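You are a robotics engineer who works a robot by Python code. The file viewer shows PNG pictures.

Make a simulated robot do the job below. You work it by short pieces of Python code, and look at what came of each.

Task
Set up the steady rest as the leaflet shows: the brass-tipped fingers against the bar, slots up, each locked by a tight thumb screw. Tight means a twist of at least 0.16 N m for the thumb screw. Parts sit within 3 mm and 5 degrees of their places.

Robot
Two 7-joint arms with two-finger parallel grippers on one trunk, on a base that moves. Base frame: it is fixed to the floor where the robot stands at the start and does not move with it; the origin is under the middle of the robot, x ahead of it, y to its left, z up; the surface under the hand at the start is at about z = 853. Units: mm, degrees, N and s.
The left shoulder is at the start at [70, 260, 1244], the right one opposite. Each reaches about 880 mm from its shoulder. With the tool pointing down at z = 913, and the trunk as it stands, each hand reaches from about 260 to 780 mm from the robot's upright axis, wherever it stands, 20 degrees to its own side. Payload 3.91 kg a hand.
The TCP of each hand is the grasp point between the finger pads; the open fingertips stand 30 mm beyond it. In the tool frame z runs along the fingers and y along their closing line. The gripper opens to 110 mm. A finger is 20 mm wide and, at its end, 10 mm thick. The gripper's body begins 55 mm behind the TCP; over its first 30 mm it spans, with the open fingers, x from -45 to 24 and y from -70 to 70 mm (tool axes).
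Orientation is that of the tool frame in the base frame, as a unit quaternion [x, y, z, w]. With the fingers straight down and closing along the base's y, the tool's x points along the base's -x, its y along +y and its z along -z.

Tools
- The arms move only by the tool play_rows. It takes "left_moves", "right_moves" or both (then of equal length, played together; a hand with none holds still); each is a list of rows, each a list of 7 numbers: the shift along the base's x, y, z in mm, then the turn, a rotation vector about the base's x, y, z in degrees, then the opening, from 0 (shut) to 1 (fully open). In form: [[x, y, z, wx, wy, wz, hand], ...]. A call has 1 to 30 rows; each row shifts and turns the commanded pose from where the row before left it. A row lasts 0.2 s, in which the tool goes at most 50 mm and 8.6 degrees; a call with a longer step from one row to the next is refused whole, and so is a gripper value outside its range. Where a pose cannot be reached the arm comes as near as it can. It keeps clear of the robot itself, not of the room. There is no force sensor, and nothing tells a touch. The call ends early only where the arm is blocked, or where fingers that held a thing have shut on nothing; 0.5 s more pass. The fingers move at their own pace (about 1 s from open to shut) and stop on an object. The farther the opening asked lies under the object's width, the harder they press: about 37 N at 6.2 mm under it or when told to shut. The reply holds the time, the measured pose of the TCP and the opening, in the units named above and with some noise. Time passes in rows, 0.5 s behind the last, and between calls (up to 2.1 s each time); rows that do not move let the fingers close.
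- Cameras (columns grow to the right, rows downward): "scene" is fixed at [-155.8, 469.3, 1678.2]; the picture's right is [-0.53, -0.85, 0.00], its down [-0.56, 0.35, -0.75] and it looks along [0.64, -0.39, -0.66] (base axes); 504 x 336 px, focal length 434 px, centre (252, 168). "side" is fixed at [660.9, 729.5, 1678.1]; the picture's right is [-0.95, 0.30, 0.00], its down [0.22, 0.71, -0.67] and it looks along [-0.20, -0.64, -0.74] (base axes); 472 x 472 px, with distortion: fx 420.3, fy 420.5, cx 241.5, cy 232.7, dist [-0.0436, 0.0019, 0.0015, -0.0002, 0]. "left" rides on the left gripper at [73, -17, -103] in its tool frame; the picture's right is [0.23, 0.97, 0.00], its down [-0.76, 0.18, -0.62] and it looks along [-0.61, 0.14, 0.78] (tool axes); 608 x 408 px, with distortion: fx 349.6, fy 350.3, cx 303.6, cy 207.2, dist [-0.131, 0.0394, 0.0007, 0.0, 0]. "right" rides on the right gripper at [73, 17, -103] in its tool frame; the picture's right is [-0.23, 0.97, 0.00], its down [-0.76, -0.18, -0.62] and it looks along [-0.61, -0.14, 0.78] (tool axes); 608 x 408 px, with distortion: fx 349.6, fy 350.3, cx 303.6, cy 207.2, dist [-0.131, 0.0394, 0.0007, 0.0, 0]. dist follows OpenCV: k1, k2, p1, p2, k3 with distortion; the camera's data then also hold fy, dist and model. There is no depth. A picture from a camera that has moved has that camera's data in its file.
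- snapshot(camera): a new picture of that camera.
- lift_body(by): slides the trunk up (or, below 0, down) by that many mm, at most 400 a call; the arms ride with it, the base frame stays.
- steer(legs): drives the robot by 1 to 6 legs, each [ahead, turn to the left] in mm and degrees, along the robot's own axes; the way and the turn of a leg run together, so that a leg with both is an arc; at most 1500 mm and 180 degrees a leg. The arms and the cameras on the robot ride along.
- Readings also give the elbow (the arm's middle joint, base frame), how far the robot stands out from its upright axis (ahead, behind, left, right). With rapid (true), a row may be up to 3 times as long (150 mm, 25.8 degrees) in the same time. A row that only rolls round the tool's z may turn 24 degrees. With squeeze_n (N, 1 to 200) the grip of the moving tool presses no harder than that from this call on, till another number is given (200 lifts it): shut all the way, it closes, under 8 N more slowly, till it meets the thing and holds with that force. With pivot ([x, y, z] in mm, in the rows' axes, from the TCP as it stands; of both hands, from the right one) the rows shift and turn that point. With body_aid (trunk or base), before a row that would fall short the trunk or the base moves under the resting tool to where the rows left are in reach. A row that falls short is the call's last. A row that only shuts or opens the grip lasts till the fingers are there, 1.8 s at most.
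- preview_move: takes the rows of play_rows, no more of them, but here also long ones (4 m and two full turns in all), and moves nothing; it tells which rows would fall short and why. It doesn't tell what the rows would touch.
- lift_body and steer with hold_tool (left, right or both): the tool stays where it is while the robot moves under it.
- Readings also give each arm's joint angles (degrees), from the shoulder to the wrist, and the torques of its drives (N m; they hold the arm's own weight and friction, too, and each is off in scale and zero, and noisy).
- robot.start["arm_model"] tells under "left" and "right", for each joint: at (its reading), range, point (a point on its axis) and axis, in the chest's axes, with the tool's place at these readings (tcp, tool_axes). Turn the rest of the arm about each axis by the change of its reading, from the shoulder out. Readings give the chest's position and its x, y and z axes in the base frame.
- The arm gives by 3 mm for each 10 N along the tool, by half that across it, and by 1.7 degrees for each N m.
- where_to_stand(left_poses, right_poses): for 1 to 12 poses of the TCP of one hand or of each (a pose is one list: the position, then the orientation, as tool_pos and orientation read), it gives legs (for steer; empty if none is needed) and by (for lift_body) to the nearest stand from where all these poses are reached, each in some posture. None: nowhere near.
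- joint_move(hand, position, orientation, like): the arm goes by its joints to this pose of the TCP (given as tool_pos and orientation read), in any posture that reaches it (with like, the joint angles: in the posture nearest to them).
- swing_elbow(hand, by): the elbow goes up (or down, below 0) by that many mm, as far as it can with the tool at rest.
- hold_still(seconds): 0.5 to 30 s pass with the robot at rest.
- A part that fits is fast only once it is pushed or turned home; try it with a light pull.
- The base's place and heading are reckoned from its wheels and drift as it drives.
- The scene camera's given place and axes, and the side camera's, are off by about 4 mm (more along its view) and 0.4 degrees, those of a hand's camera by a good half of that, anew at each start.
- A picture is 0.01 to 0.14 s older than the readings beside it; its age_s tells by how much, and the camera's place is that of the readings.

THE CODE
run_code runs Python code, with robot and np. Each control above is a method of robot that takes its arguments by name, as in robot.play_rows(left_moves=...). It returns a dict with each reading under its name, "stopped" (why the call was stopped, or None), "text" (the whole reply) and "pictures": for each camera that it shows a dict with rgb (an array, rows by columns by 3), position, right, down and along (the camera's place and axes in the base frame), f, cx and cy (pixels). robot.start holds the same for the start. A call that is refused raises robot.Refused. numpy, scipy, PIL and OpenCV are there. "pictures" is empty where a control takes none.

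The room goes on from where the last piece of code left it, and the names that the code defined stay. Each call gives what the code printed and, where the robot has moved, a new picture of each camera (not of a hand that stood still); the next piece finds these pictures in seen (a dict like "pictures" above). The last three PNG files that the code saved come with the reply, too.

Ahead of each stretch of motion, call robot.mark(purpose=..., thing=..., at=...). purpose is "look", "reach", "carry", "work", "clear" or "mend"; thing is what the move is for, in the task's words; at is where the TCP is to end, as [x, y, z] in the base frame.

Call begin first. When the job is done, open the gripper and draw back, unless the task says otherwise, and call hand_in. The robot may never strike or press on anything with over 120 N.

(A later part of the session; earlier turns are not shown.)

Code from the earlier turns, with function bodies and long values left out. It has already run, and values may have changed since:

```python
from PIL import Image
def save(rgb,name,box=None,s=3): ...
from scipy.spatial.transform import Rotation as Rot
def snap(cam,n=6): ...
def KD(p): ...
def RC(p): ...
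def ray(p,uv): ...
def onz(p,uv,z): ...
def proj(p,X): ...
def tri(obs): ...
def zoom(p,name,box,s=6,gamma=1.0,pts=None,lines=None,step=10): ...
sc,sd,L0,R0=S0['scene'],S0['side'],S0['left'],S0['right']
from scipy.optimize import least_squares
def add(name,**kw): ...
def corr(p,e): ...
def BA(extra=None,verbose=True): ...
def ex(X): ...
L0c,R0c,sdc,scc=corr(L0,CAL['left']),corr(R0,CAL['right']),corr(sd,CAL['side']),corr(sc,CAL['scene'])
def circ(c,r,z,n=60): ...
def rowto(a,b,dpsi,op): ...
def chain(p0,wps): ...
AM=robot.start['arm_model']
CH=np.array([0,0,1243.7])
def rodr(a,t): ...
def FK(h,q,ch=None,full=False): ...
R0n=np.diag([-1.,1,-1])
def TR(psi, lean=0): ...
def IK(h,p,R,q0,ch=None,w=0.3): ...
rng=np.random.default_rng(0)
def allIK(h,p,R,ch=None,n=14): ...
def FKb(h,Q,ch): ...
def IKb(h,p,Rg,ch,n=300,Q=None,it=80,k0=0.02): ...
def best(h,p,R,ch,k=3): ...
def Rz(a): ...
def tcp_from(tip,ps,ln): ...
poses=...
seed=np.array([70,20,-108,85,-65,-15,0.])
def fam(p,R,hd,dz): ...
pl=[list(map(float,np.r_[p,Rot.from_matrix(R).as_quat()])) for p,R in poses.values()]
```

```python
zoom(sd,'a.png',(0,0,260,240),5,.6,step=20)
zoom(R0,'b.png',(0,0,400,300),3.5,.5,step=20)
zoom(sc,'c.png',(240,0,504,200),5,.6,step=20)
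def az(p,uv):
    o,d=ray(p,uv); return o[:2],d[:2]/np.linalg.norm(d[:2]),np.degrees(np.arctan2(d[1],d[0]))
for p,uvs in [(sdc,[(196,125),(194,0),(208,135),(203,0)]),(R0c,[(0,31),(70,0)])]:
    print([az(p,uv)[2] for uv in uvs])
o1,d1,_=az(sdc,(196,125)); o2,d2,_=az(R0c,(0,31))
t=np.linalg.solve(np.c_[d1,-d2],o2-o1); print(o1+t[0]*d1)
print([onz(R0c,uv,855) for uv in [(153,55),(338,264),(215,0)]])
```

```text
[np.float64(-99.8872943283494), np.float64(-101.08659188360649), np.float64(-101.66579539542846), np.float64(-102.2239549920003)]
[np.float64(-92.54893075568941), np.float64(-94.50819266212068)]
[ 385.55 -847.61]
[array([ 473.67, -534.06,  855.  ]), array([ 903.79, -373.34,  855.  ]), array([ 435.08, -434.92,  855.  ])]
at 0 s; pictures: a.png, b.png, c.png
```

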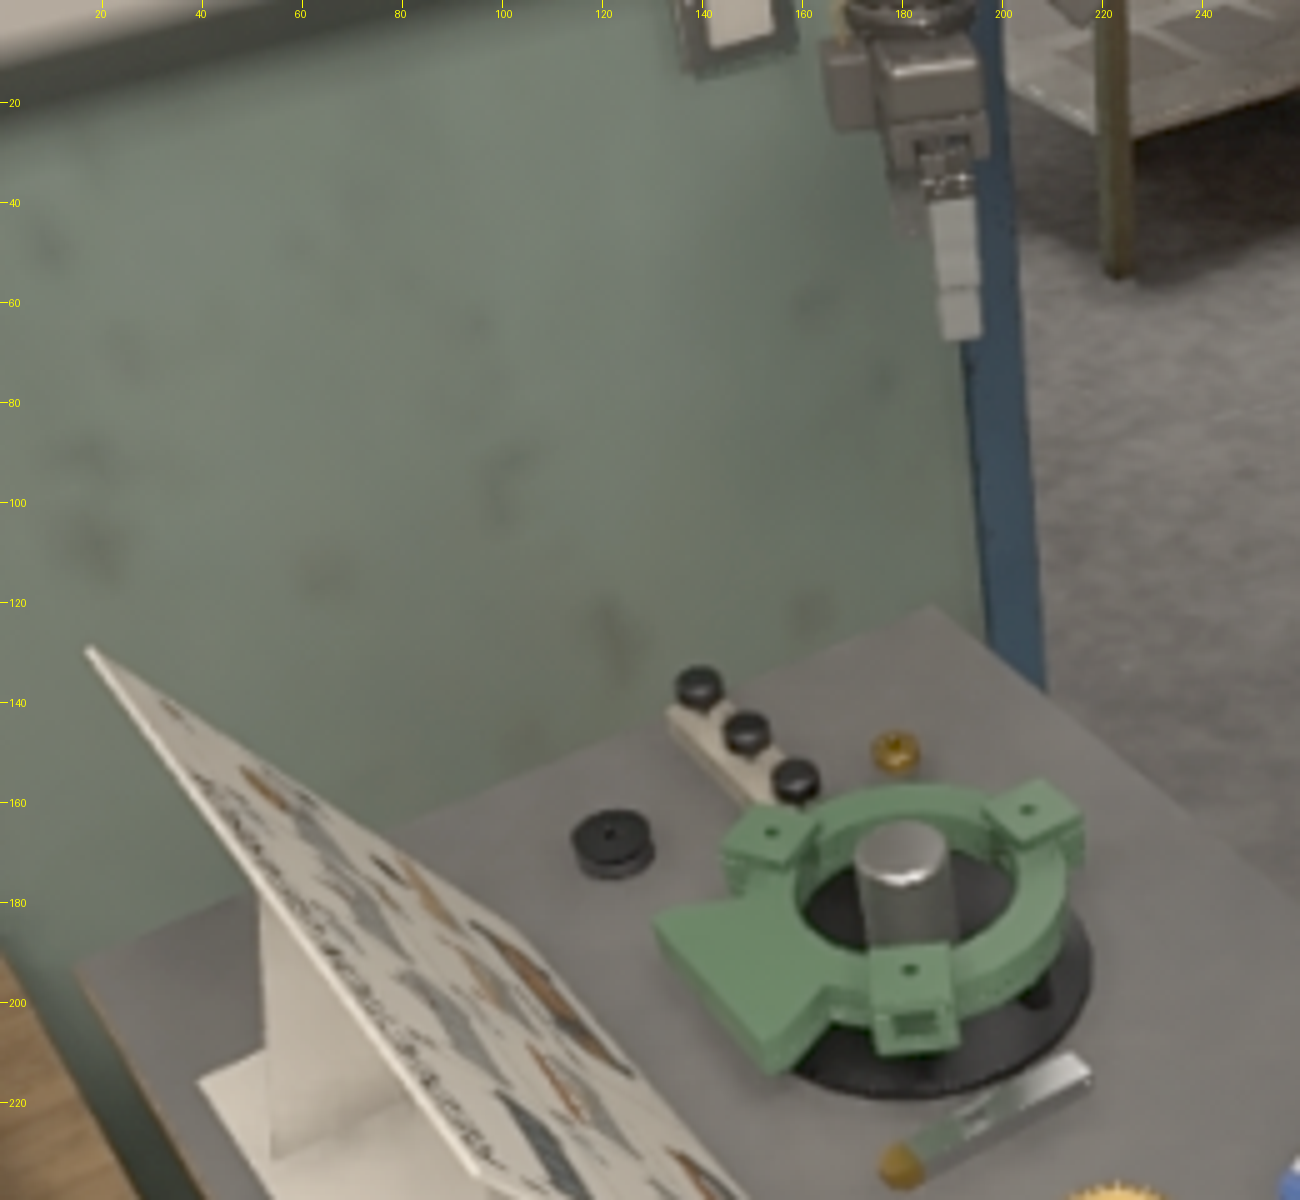

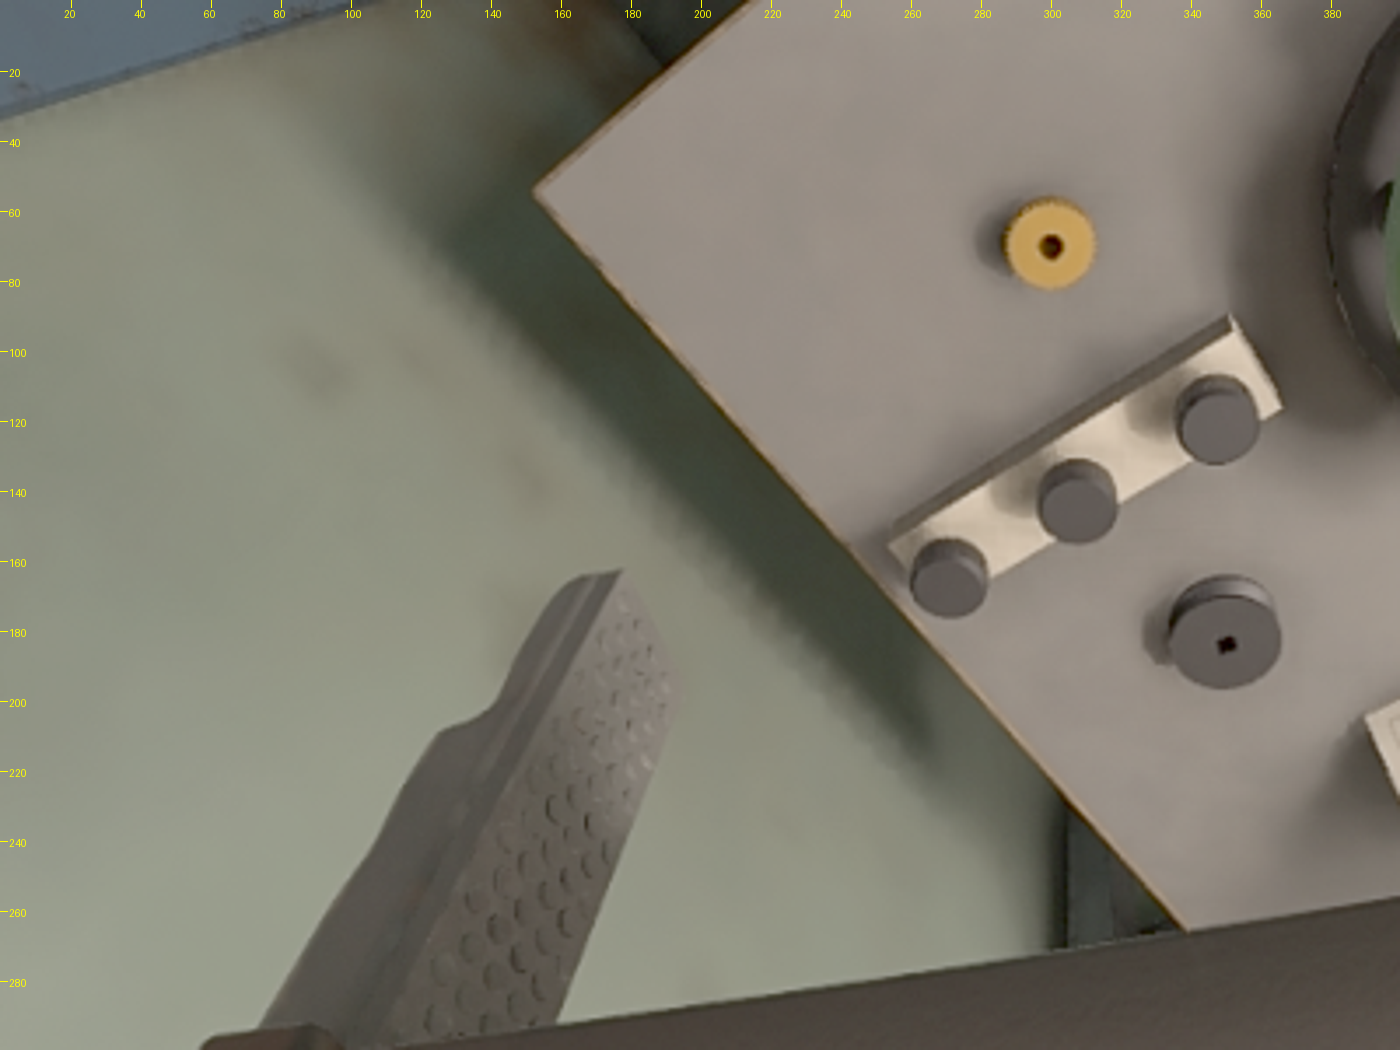

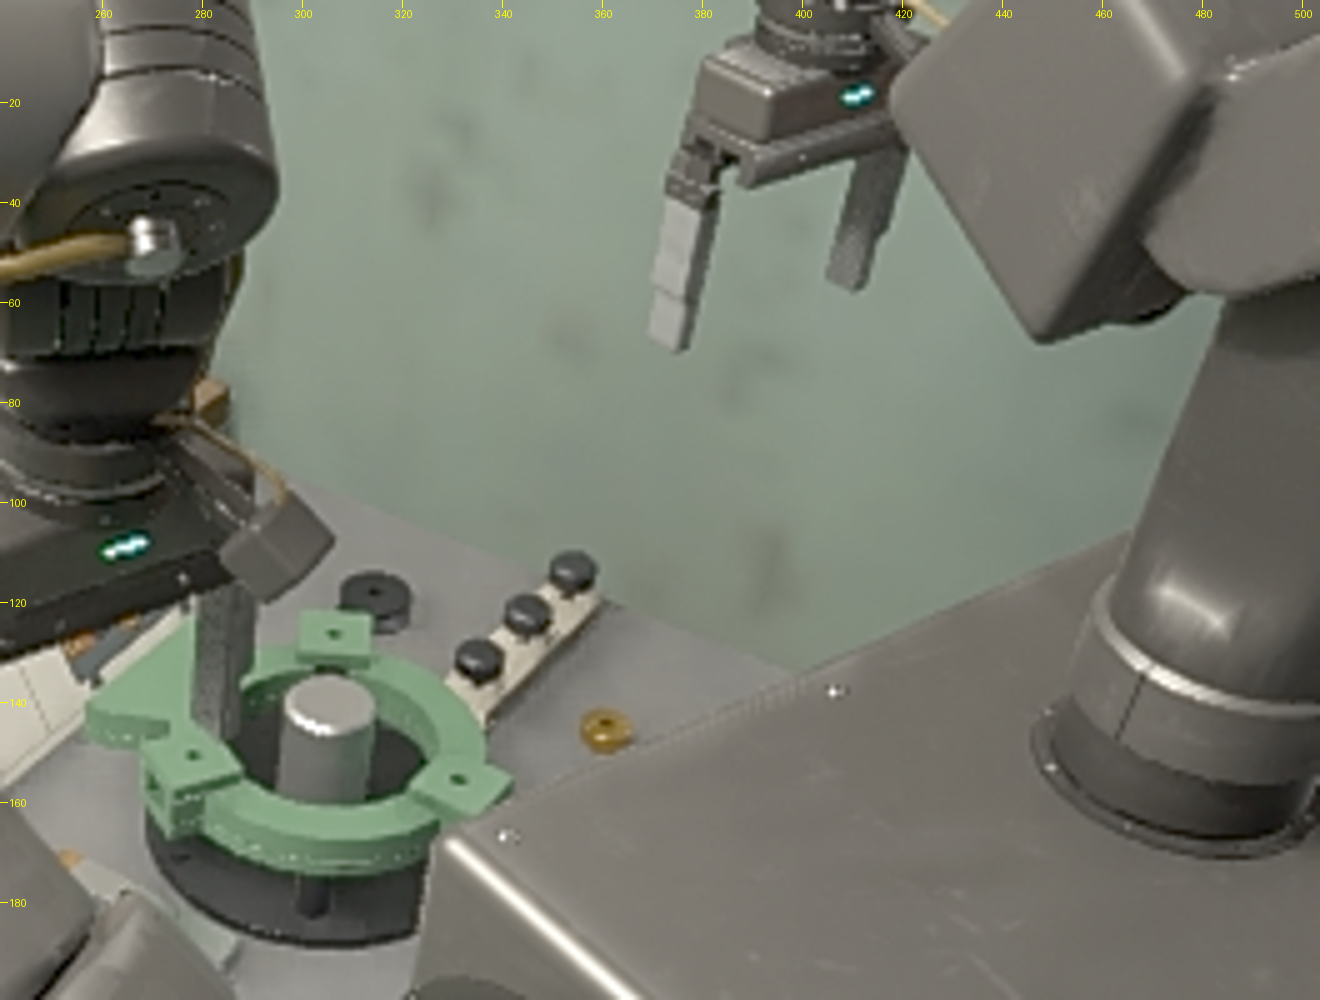

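```python
for hd,dz in [(35,160),(38,150),(40,150),(45,140),(50,140)]:
    pl=[list(map(float,np.r_[Rz(-hd)@p-[0,0,dz],Rot.from_matrix(Rz(-hd)@R).as_quat()])) for p,R in poses.values()]
    print(hd,dz,robot.where_to_stand(right_poses=pl)['text'].replace('\n',' '))
    print('   ',' '.join(f'{k}:{m:.0f}({q[6]:.0f})' for k,(p,R) in poses.items() for q,m in [fam(p,R,hd,dz)]))
hd,dz=40,160
for k,(p,R) in poses.items():
    for up in [0,90,170]:
        q,m=fam(p+[0,0,up],R,hd,dz); print(k,up,q.round(0),round(m),(Rz(hd)@FK('right',q,CH+[0,0,dz],True)[2][3]).round(0))
```

```text
35 160 legs: [[150.0, 0.0]] by: 0.0
    F1:17(153) Apre:8(141) A:17(145) F3:8(27) Bpre:11(95) B:12(99) F2:15(-120) Cpre:28(-18) C:28(-3) S3:41(29) SA:18(80) SB:19(83)
38 150 legs: [[75.0, 0.0]] by: 0.0
    F1:18(156) Apre:6(137) A:14(145) F3:9(35) Bpre:11(98) B:12(101) F2:21(-111) Cpre:28(-17) C:28(-2) S3:44(31) SA:15(81) SB:18(84)
40 150 legs: [[75.0, 0.0]] by: 0.0
    F1:18(156) Apre:6(133) A:14(143) F3:9(38) Bpre:11(100) B:12(102) F2:21(-108) Cpre:29(-16) C:30(-1) S3:48(32) SA:14(80) SB:18(84)
45 140 legs: [[75.0, 0.0]] by: 0.0
    F1:22(158) Apre:5(122) A:11(140) F3:11(-74) Bpre:11(104) B:11(105) F2:21(-102) Cpre:33(-14) C:34(-0) S3:51(38) SA:11(78) SB:18(85)
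50 140 legs: [] by: 0.0
    F1:27(158) Apre:5(110) A:11(134) F3:9(53) Bpre:11(106) B:11(106) F2:22(-97) Cpre:40(-12) C:41(1) S3:50(47) SA:10(73) SB:20(84)
F1 0 [ 50.  55. -88. 107. -64. -30. 154.] 20 [ 551. -261. 1251.]
F1 90 [  72.   59. -103.  121.  -69.  -22.  169.] 15 [ 579. -256. 1329.]
F1 170 [  94.   59. -117.  131.  -71.  -13. -172.] -1 [ 587. -253. 1406.]
Apre 0 [ 25.  84. -98. 136. -28. -49. 131.] 8 [ 481. -423. 1338.]
Apre 90 [  78.   97. -131.  144.  -54.  -46. -172.] -1 [ 444. -461. 1389.]
Apre 170 [  65.  109.  -91.  144.  -75.  -24. -172.] -1 [ 393. -490. 1443.]
A 0 [ 37.  82. -90. 129. -48. -36. 142.] 15 [ 498. -405. 1336.]
A 90 [ 61.  89. -97. 143. -67. -29. 157.] 1 [ 488. -423. 1381.]
A 170 [  76.   94.  -88.  144.  -84.  -10. -172.] -1 [ 467. -443. 1404.]
F3 0 [  67.  -10. -120.   89.  -75.  -37.   35.] 9 [ 416.  130. 1246.]
F3 90 [  84.  -15. -123.  104.  -75.  -25.   52.] 8 [ 416.  167. 1352.]
F3 170 [  99.  -16. -120.  114.  -72.  -15.   59.] 7 [ 410.  173. 1443.]
Bpre 0 [  80.   27. -120.   74.  -72.    2.   99.] 12 [ 576.  -46. 1325.]
Bpre 90 [  93.   29. -125.   88.  -74.    9.  106.] 10 [ 588.  -57. 1406.]
Bpre 170 [ 105.   29. -129.   95.  -75.   17.  109.] 9 [ 583.  -66. 1475.]
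B 0 [  79.   40. -118.   90.  -72.   -6.  101.] 12 [ 592. -131. 1329.]
B 90 [  94.   42. -125.  102.  -75.    2.  108.] 9 [ 600. -140. 1407.]
B 170 [ 108.   42. -130.  110.  -77.   10.  111.] 7 [ 593. -149. 1475.]
F2 0 [  70.    1. -110.   53.  -62.   -4. -110.] 22 [ 475.   92. 1267.]
F2 90 [  83.    4. -113.   71.  -65.    1.  -97.] 19 [ 507.   87. 1344.]
F2 170 [  94.    6. -115.   80.  -66.    8.  -90.] 18 [ 517.   83. 1415.]
Cpre 0 [  63.   74. -101.   65.  -53.    8.  -16.] 31 [ 538. -352. 1338.]
Cpre 90 [  84.   81. -108.   74.  -66.    5.  -16.] 18 [ 525. -381. 1385.]
Cpre 170 [ 104.   84. -113.   78.  -81.    4.  -17.] 3 [ 515. -395. 1409.]
C 0 [  65.   78. -103.   88.  -52.   -4.   -1.] 32 [ 528. -370. 1350.]
C 90 [  85.   84. -108.   97.  -67.   -3.    1.] 17 [ 512. -398. 1388.]
C 170 [  99.   87. -106.  101.  -83.   -1.    3.] 1 [ 500. -411. 1403.]
S3 0 [ 38.  87. -94.  73. -35.  12.  32.] 49 [ 486. -423. 1361.]
S3 90 [ 44.  97. -86.  83. -49.  10.  30.] 35 [ 457. -451. 1417.]
S3 170 [ 48. 104. -76.  88. -63.  10.  28.] 21 [ 431. -467. 1449.]
SA 0 [ 39.  82. -78. 129. -61. -28.  78.] 15 [ 502. -403. 1346.]
SA 90 [ 77.  88. -99. 141. -77. -17.  91.] 3 [ 495. -417. 1390.]
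SA 170 [ 101.   86.  -99.  144.  -84.    9. -172.] -1 [ 506. -405. 1411.]
SB 0 [  74.   65. -105.  111.  -65.  -16.   83.] 19 [ 570. -291. 1344.]
SB 90 [  94.   67. -113.  121.  -73.   -8.   92.] 11 [ 570. -303. 1405.]
SB 170 [ 115.   67. -121.  126.  -78.    3.   96.] 6 [ 562. -310. 1460.]
at 0 s; pictures: scene, side
```

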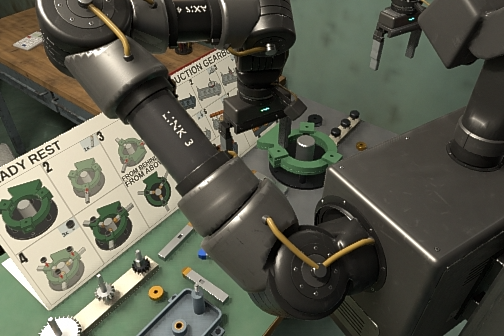

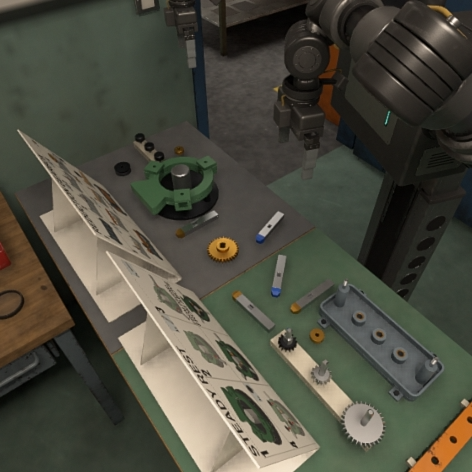

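```python
def ok(h,p,R,hd,dz):
    pl=[list(map(float,np.r_[Rz(-hd)@p-[0,0,dz],Rot.from_matrix(Rz(-hd)@R).as_quat()]))]
    r=robot.where_to_stand(**{h+'_poses':pl}); 
    return 'ok' if r.get('legs')==[] and r.get('by')==0 else r['text'].replace('\n',' ')
for hd,dz in [(0,160),(20,160),(30,170),(35,170),(40,170)]:
    print(hd,dz,{k:ok('right',p,R,hd,dz) for k,(p,R) in poses.items()})
for dz in [100,170]:
    print('left',dz,{k:ok('left',*poses[k],0,dz) for k in ['F3','Bpre','B','F2']})
    for k in ['F3','Bpre','B']: print(k,[(q.round(0),round(m)) for q,m,e in best('left',*poses[k],CH+[0,0,dz])])
```

```text
0 160 {'F1': 'legs: [] by: -100.0', 'Apre': 'ok', 'A': 'ok', 'F3': 'legs: [[0.0, -90.0], [-150.0, 0.0], [0.0, 90.0]] by: 0.0', 'Bpre': 'legs: [[0.0, 45.0], [212.1, 0.0], [0.0, -45.0]] by: 0.0', 'B': 'legs: [[0.0, 45.0], [106.1, 0.0], [0.0, -45.0]] by: -100.0', 'F2': 'legs: [[0.0, 71.6], [237.2, 0.0], [0.0, -71.6]] by: -100.0', 'Cpre': 'legs: [[150.0, 0.0]] by: -100.0', 'C': 'legs: [[75.0, 0.0]] by: -100.0', 'S3': 'legs: [[150.0, 0.0]] by: 0.0', 'SA': 'ok', 'SB': 'legs: [] by: -100.0'}
20 160 {'F1': 'ok', 'Apre': 'ok', 'A': 'ok', 'F3': 'legs: [] by: -100.0', 'Bpre': 'legs: [[0.0, 45.0], [106.1, 0.0], [0.0, -45.0]] by: 0.0', 'B': 'legs: [] by: -100.0', 'F2': 'legs: [[0.0, 45.0], [106.1, 0.0], [0.0, -45.0]] by: -100.0', 'Cpre': 'legs: [[0.0, -45.0], [106.1, 0.0], [0.0, 45.0]] by: 0.0', 'C': 'legs: [] by: -100.0', 'S3': 'legs: [] by: -200.0', 'SA': 'ok', 'SB': 'ok'}
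30 170 {'F1': 'ok', 'Apre': 'ok', 'A': 'ok', 'F3': 'ok', 'Bpre': 'legs: [] by: -100.0', 'B': 'ok', 'F2': 'legs: [[75.0, 0.0]] by: -100.0', 'Cpre': 'legs: [] by: -200.0', 'C': 'ok', 'S3': 'legs: [] by: -100.0', 'SA': 'ok', 'SB': 'ok'}
35 170 {'F1': 'ok', 'Apre': 'ok', 'A': 'ok', 'F3': 'ok', 'Bpre': 'legs: [] by: -100.0', 'B': 'ok', 'F2': 'legs: [[0.0, 45.0], [106.1, 0.0], [0.0, -45.0]] by: 0.0', 'Cpre': 'legs: [] by: -200.0', 'C': 'ok', 'S3': 'legs: [] by: -100.0', 'SA': 'ok', 'SB': 'ok'}
40 170 {'F1': 'ok', 'Apre': 'ok', 'A': 'ok', 'F3': 'ok', 'Bpre': 'ok', 'B': 'ok', 'F2': 'legs: [] by: -200.0', 'Cpre': 'legs: [[0.0, -90.0], [75.0, 0.0], [0.0, 90.0]] by: 0.0', 'C': 'ok', 'S3': 'legs: [] by: -100.0', 'SA': 'ok', 'SB': 'ok'}
left 100 {'F3': 'ok', 'Bpre': 'legs: [[75.0, 0.0]] by: 0.0', 'B': 'legs: [[75.0, 0.0]] by: 0.0', 'F2': 'ok'}
F3 [(array([ -14.,   28.,  -31.,  135.,    3.,  -98., -123.]), 9), (array([  23.,   46.,  -91.,  135.,   47.,  -97., -118.]), 9), (array([  76.,   11., -143.,  136.,  -79.,  -58.,   65.]), 4)]
Bpre [(array([  83.,    9., -112.,   63.,  -52.,   16., -130.]), 32), (array([  38.,  -16.,  -11.,   65.,   46., -108.,   55.]), 7), (array([  35.,  -20.,   11.,   70.,  -16., -106.,   99.]), 3)]
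B [(array([  77.,   -1., -100.,   53.,  -62.,    8., -133.]), 22), (array([  41.,  -23.,   14.,   54.,  -59., -100.,  144.]), 0)]
left 170 {'F3': 'ok', 'Bpre': 'legs: [[0.0, -45.0], [106.1, 0.0], [0.0, 45.0]] by: 0.0', 'B': 'legs: [[75.0, 0.0]] by: -100.0', 'F2': 'ok'}
F3 [(array([-15.,  19., -13., 122., -55., -86., -84.]), 22), (array([  -1.,   37.,  -63.,  122.,   44.,  -86., -136.]), 22), (array([  63.,   25., -130.,  121.,  -68.,  -63.,   32.]), 16)]
Bpre [(array([  72.,    5., -105.,   48.,  -55.,   12., -143.]), 28), (array([ 44.,  -8.,   3.,  40., -67., -79., 151.]), 15), (array([ 34., -17.,   7.,  60.,  -3., -95.,  89.]), 6)]
B [(array([  73.,   -6., -111.,   42.,  -52.,   15., -135.]), 17), (array([ 44., -14.,  -6.,  38., -58., -75., 152.]), 9), (array([ 34., -23.,  -1.,  54.,   3., -89.,  91.]), 0)]
at 0 s; pictures: scene, side
```

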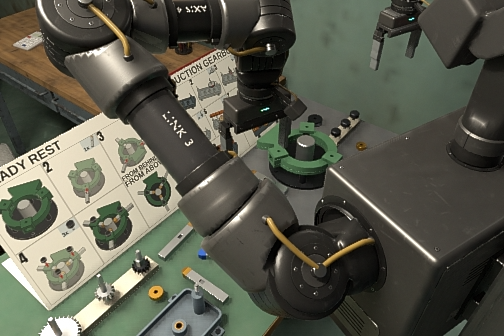

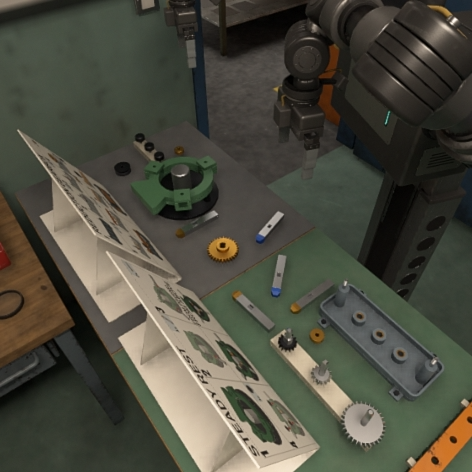

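```python
robot.mark(purpose='reach',thing='first brass-tipped finger',at=[512,-47,890])
r=robot.lift_body(by=165); print(r['text'])
S1={c:snap(c,4) for c in ['left','right','side','scene']}
r=robot.steer(legs=[[0,33]]); print(r['text']); last=r
S2={c:snap(c,4) for c in ['left','right','side','scene']}
```

```text
clock: 2.6
left_tool_pos: [367.6, 124.9, 1349.8]
left_orientation: [-0.001, 1.0, 0.0, 0.0]
left_opening: 109.8
left_joint angles: [127.0, 21.9, -89.8, 129.9, -77.0, 35.1, -157.7]
left_joint torques: [16.26, 0.23, 5.52, -3.8, -0.22, 0.22, -0.06]
left_elbow: [357.0, 373.9, 1624.0]
right_tool_pos: [482.0, -341.1, 1363.9]
right_orientation: [0.0, 1.0, 0.0, 0.0]
right_opening: 110.0
right_joint angles: [-30.6, 146.7, 35.7, 108.2, -62.4, 39.8, 151.3]
right_joint torques: [16.41, 8.17, 5.03, -4.98, -0.01, 0.22, -0.12]
right_elbow: [257.2, -451.2, 1674.5]
trunk travel left (down, up): [-919.0, 21.0]
robot x, y, heading: [-1.7, -0.6, 0.3]
stands out: [535.0, 284.0, 435.0, 535.0]
chest position: [1.2, -0.2, 1408.8]
chest axes: [[1.0, 0.0, -0.0005], [0.0, 1.0, 0.0002], [0.0005, -0.0002, 1.0]]
clock: 5.1
left_tool_pos: [238.2, 306.7, 1348.4]
left_orientation: [-0.288, 0.958, 0.0, 0.0]
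left_opening: 109.8
left_joint angles: [127.1, 21.8, -89.7, 129.8, -77.0, 35.1, -157.7]
left_joint torques: [15.56, 0.11, 5.08, -3.6, -0.09, 0.14, -0.06]
left_elbow: [96.9, 509.1, 1631.7]
right_tool_pos: [589.5, -17.9, 1364.6]
right_orientation: [-0.287, 0.958, 0.0, -0.001]
right_opening: 110.0
right_joint angles: [-30.5, 146.7, 35.7, 108.3, -62.4, 39.9, 151.3]
right_joint torques: [15.78, 7.98, 5.19, -4.82, 0.14, 0.13, -0.09]
right_elbow: [465.3, -237.9, 1676.7]
trunk travel left (down, up): [-919.0, 21.0]
robot x, y, heading: [3.3, -1.2, 33.6]
stands out: [535.0, 284.0, 436.0, 533.0]
chest position: [0.1, 1.2, 1408.6]
chest axes: [[0.8344, 0.5512, -0.0003], [-0.5512, 0.8344, -0.0006], [-0.0001, 0.0007, 1.0]]
at 5 s; pictures: scene, right, left, side
```

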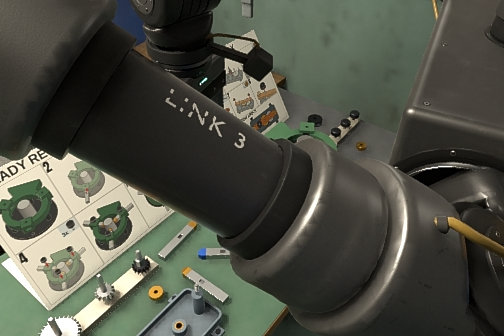

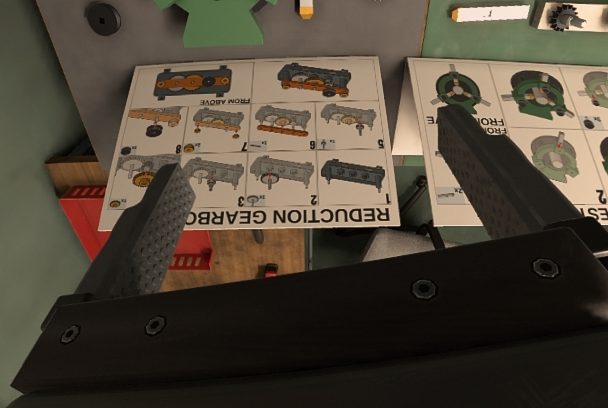

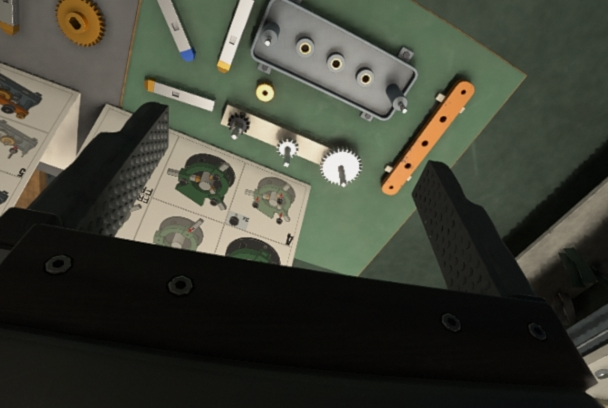

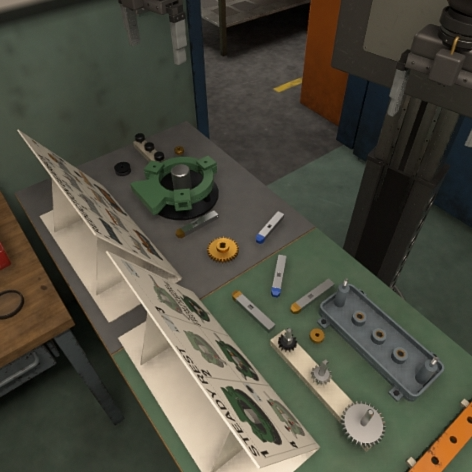

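```python
HD=33.45; DZ=165
for p,ps,ln in [((485,-60,1045),20,0),((485,-60,1045),30,0),((490,-60,1040),25,10)]:
    print(fam(np.array(p,float),TR(ps,ln),HD,DZ))
im=Image.fromarray(S2['right']['rgb']).crop((395,45,608,235)).rotate(180).resize((1278,1140),Image.BICUBIC); im.save('a.png')
im=Image.fromarray(S1['left']['rgb']).rotate(180).resize((1520,1020),Image.BICUBIC); im.save('b.png')
im=Image.fromarray(S1['right']['rgb']).resize((1520,1020),Image.BICUBIC); im.save('c.png')
```

```text
(array([  91.76,   49.45, -118.4 ,  129.48,  -67.77,  -15.88, -172.  ]), np.float64(-1.0))
(array([  89.27,   50.25, -114.51,  129.45,  -70.42,  -15.98,  169.98]), np.float64(13.579117546389213))
(array([  86.01,   51.08, -113.67,  134.1 ,  -71.57,  -30.14, -172.  ]), np.float64(-1.0))
at 5 s; pictures: a.png, b.png, c.png
```

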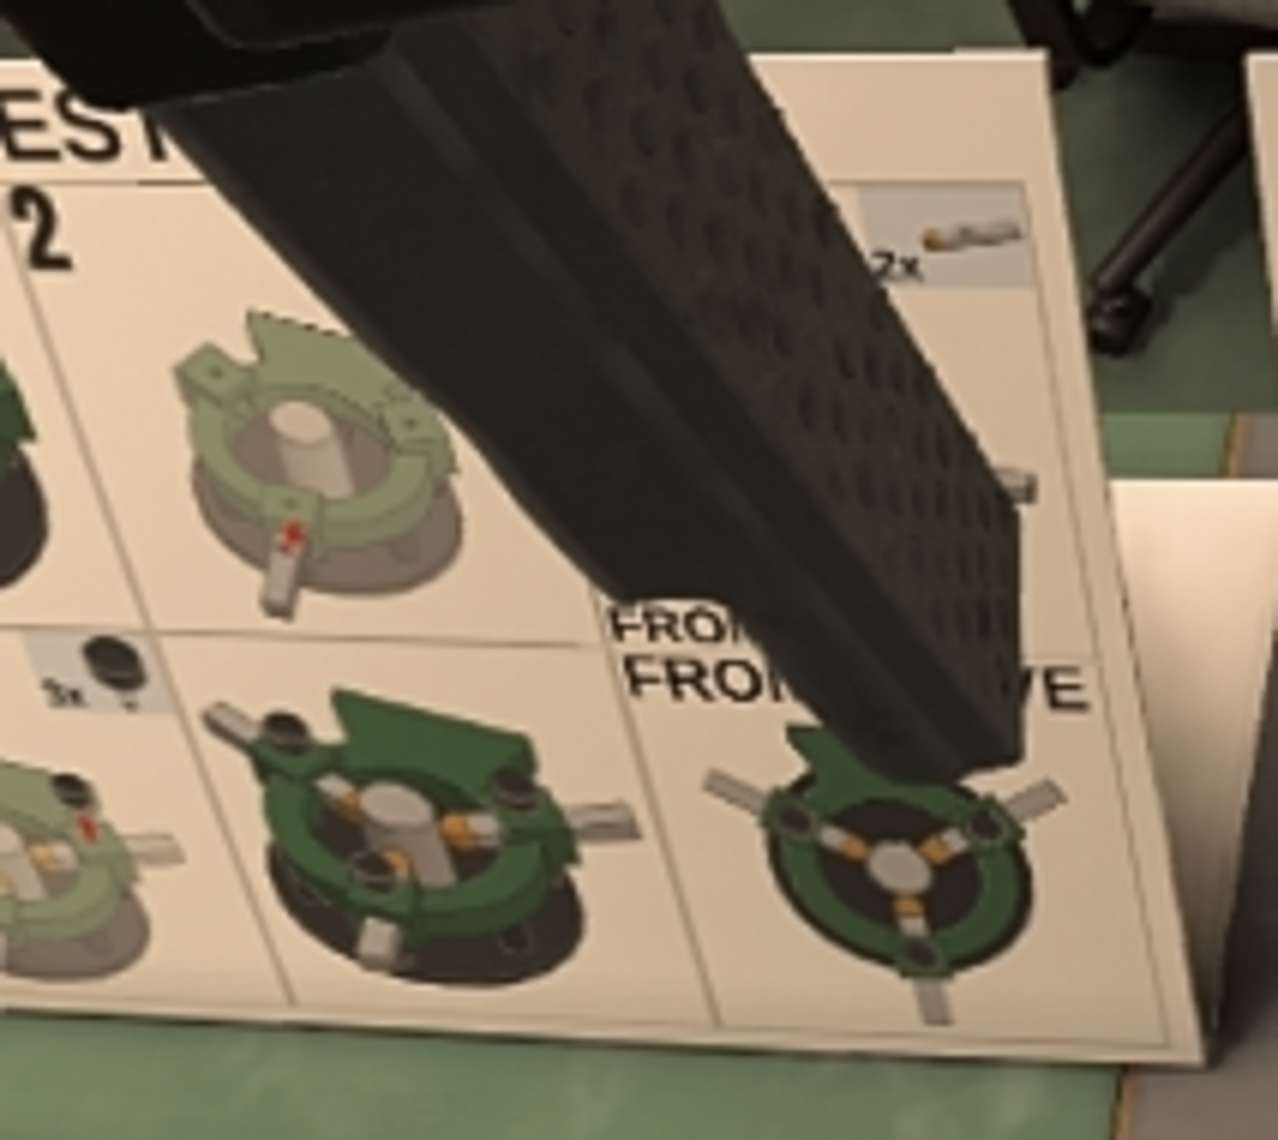

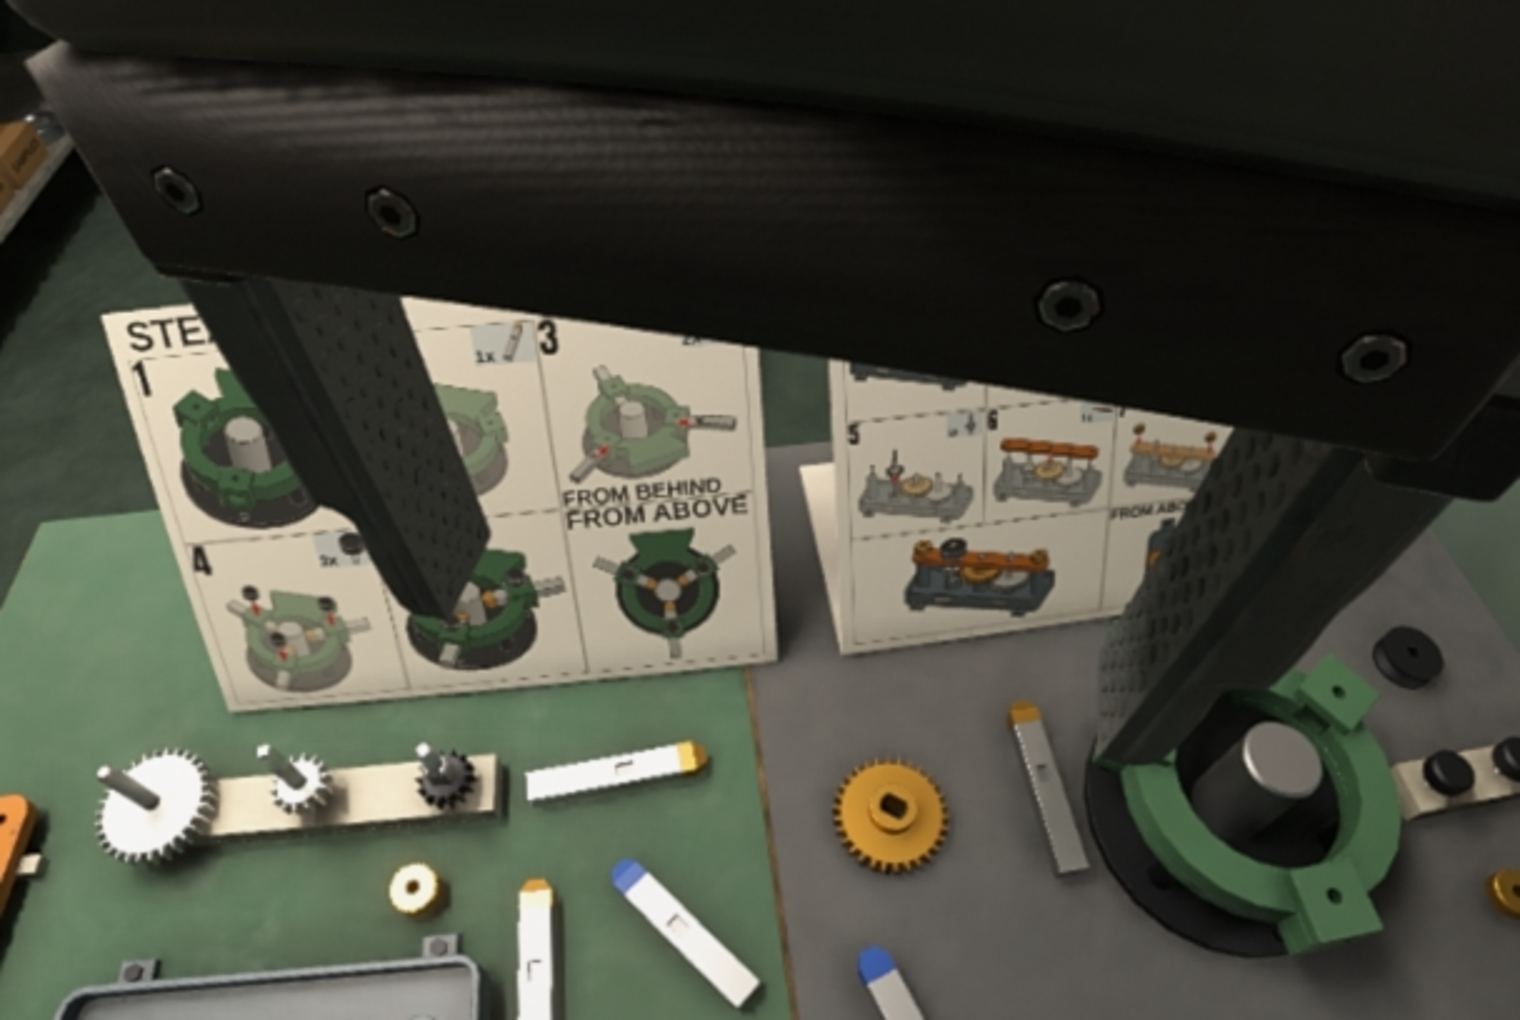

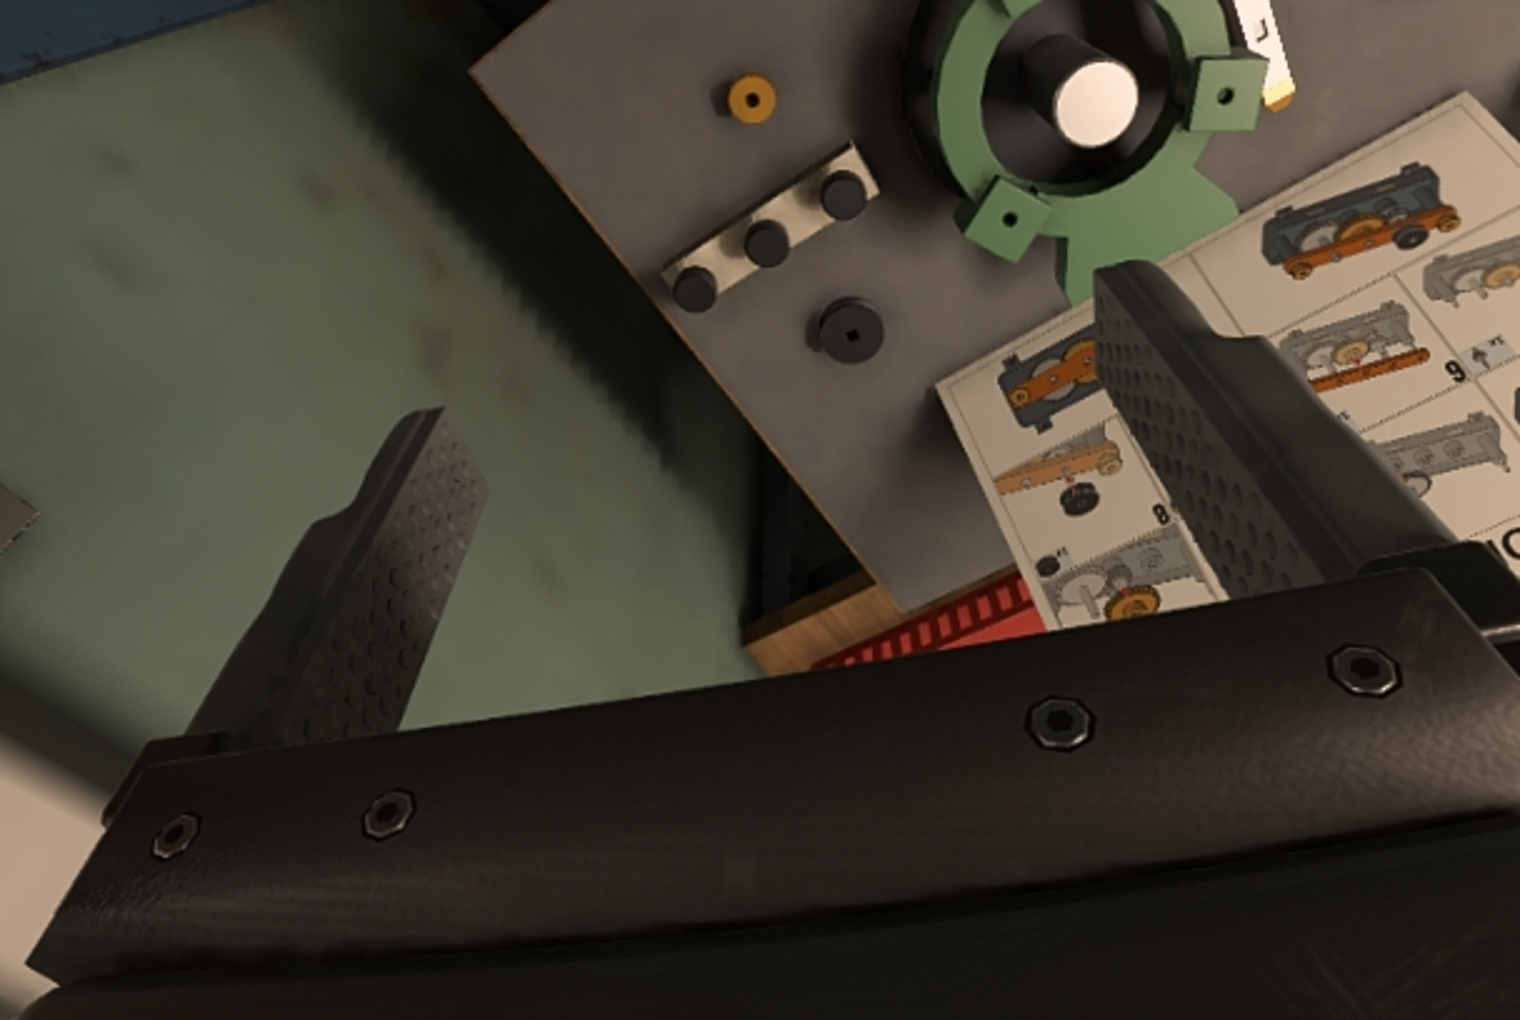

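```python
def fl(a): return [float(x) for x in a]
pA=np.array([485,-62,1045.]); RA=TR(35,0)
q,m=fam(pA,RA,HD,DZ); print(q,m)
robot.mark(purpose='reach',thing='first brass-tipped finger',at=[512,-47,890])
try:
    r=robot.joint_move(hand='right',position=fl(pA),orientation=fl(Rot.from_matrix(RA).as_quat()),like=fl(q)); last=r
    print(r['text'])
except robot.Refused as e: print('refused',e)
```

```text
[  89.39   50.56 -114.74  129.6   -70.3   -16.05  164.78] 13.703994419293707
clock: 9.6
left_tool_pos: [237.0, 305.4, 1350.9]
left_orientation: [-0.288, 0.958, 0.0, 0.0]
left_opening: 109.8
left_joint angles: [127.2, 21.8, -89.7, 129.7, -77.1, 35.4, -157.8]
left_joint torques: [16.13, 0.43, 5.17, -3.75, -0.17, 0.15, -0.03]
left_elbow: [93.3, 510.7, 1626.6]
right_tool_pos: [485.2, -61.5, 1045.0]
right_orientation: [-0.301, 0.954, 0.003, 0.001]
right_opening: 110.0
right_joint angles: [89.0, 51.0, -113.9, 129.7, -70.7, -15.9, 164.3]
right_joint torques: [16.19, 0.69, 5.84, 0.87, 0.1, 0.24, -0.09]
right_elbow: [572.0, -266.2, 1387.5]
trunk travel left (down, up): [-919.0, 21.0]
robot x, y, heading: [3.2, -1.2, 33.6]
stands out: [449.0, 284.0, 435.0, 612.0]
chest position: [-0.4, 0.1, 1408.3]
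chest axes: [[0.8344, 0.5511, -0.0002], [-0.5511, 0.8344, 0.0], [0.0002, 0.0001, 1.0]]
at 10 s; pictures: scene, right, side
```

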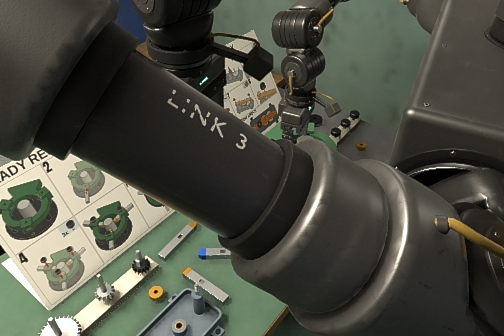

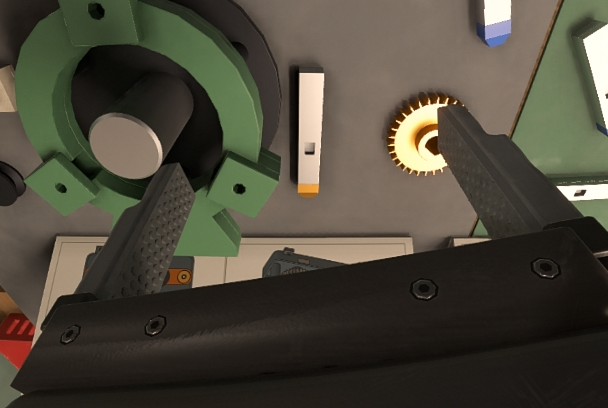

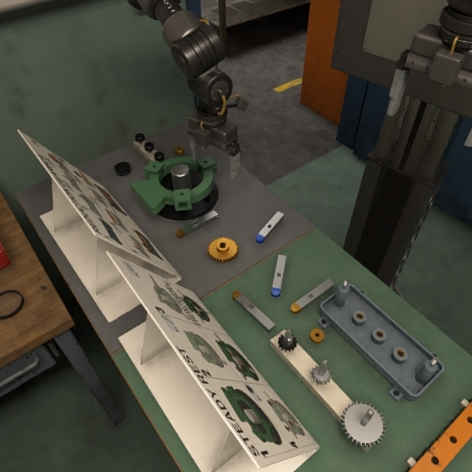

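```python
R3=snap('right',6); RD={'R3':last}
print(R3['position'],seen['right']['position'],R3['along']*100,seen['right']['along']*100)
zoom(R3,'a.png',(195,55,335,225),8,.8)
zoom(R3,'b.png',(10,0,190,225),6,.7)
zoom(S1['left'],'c.png',(0,15,280,160),5,.8)
```

```text
[ 416.   -90.7 1147.6] [ 416.   -90.7 1147.6] [ 57.53  23.73 -78.28] [ 57.53  23.73 -78.28]
at 10 s; pictures: a.png, b.png, c.png
```

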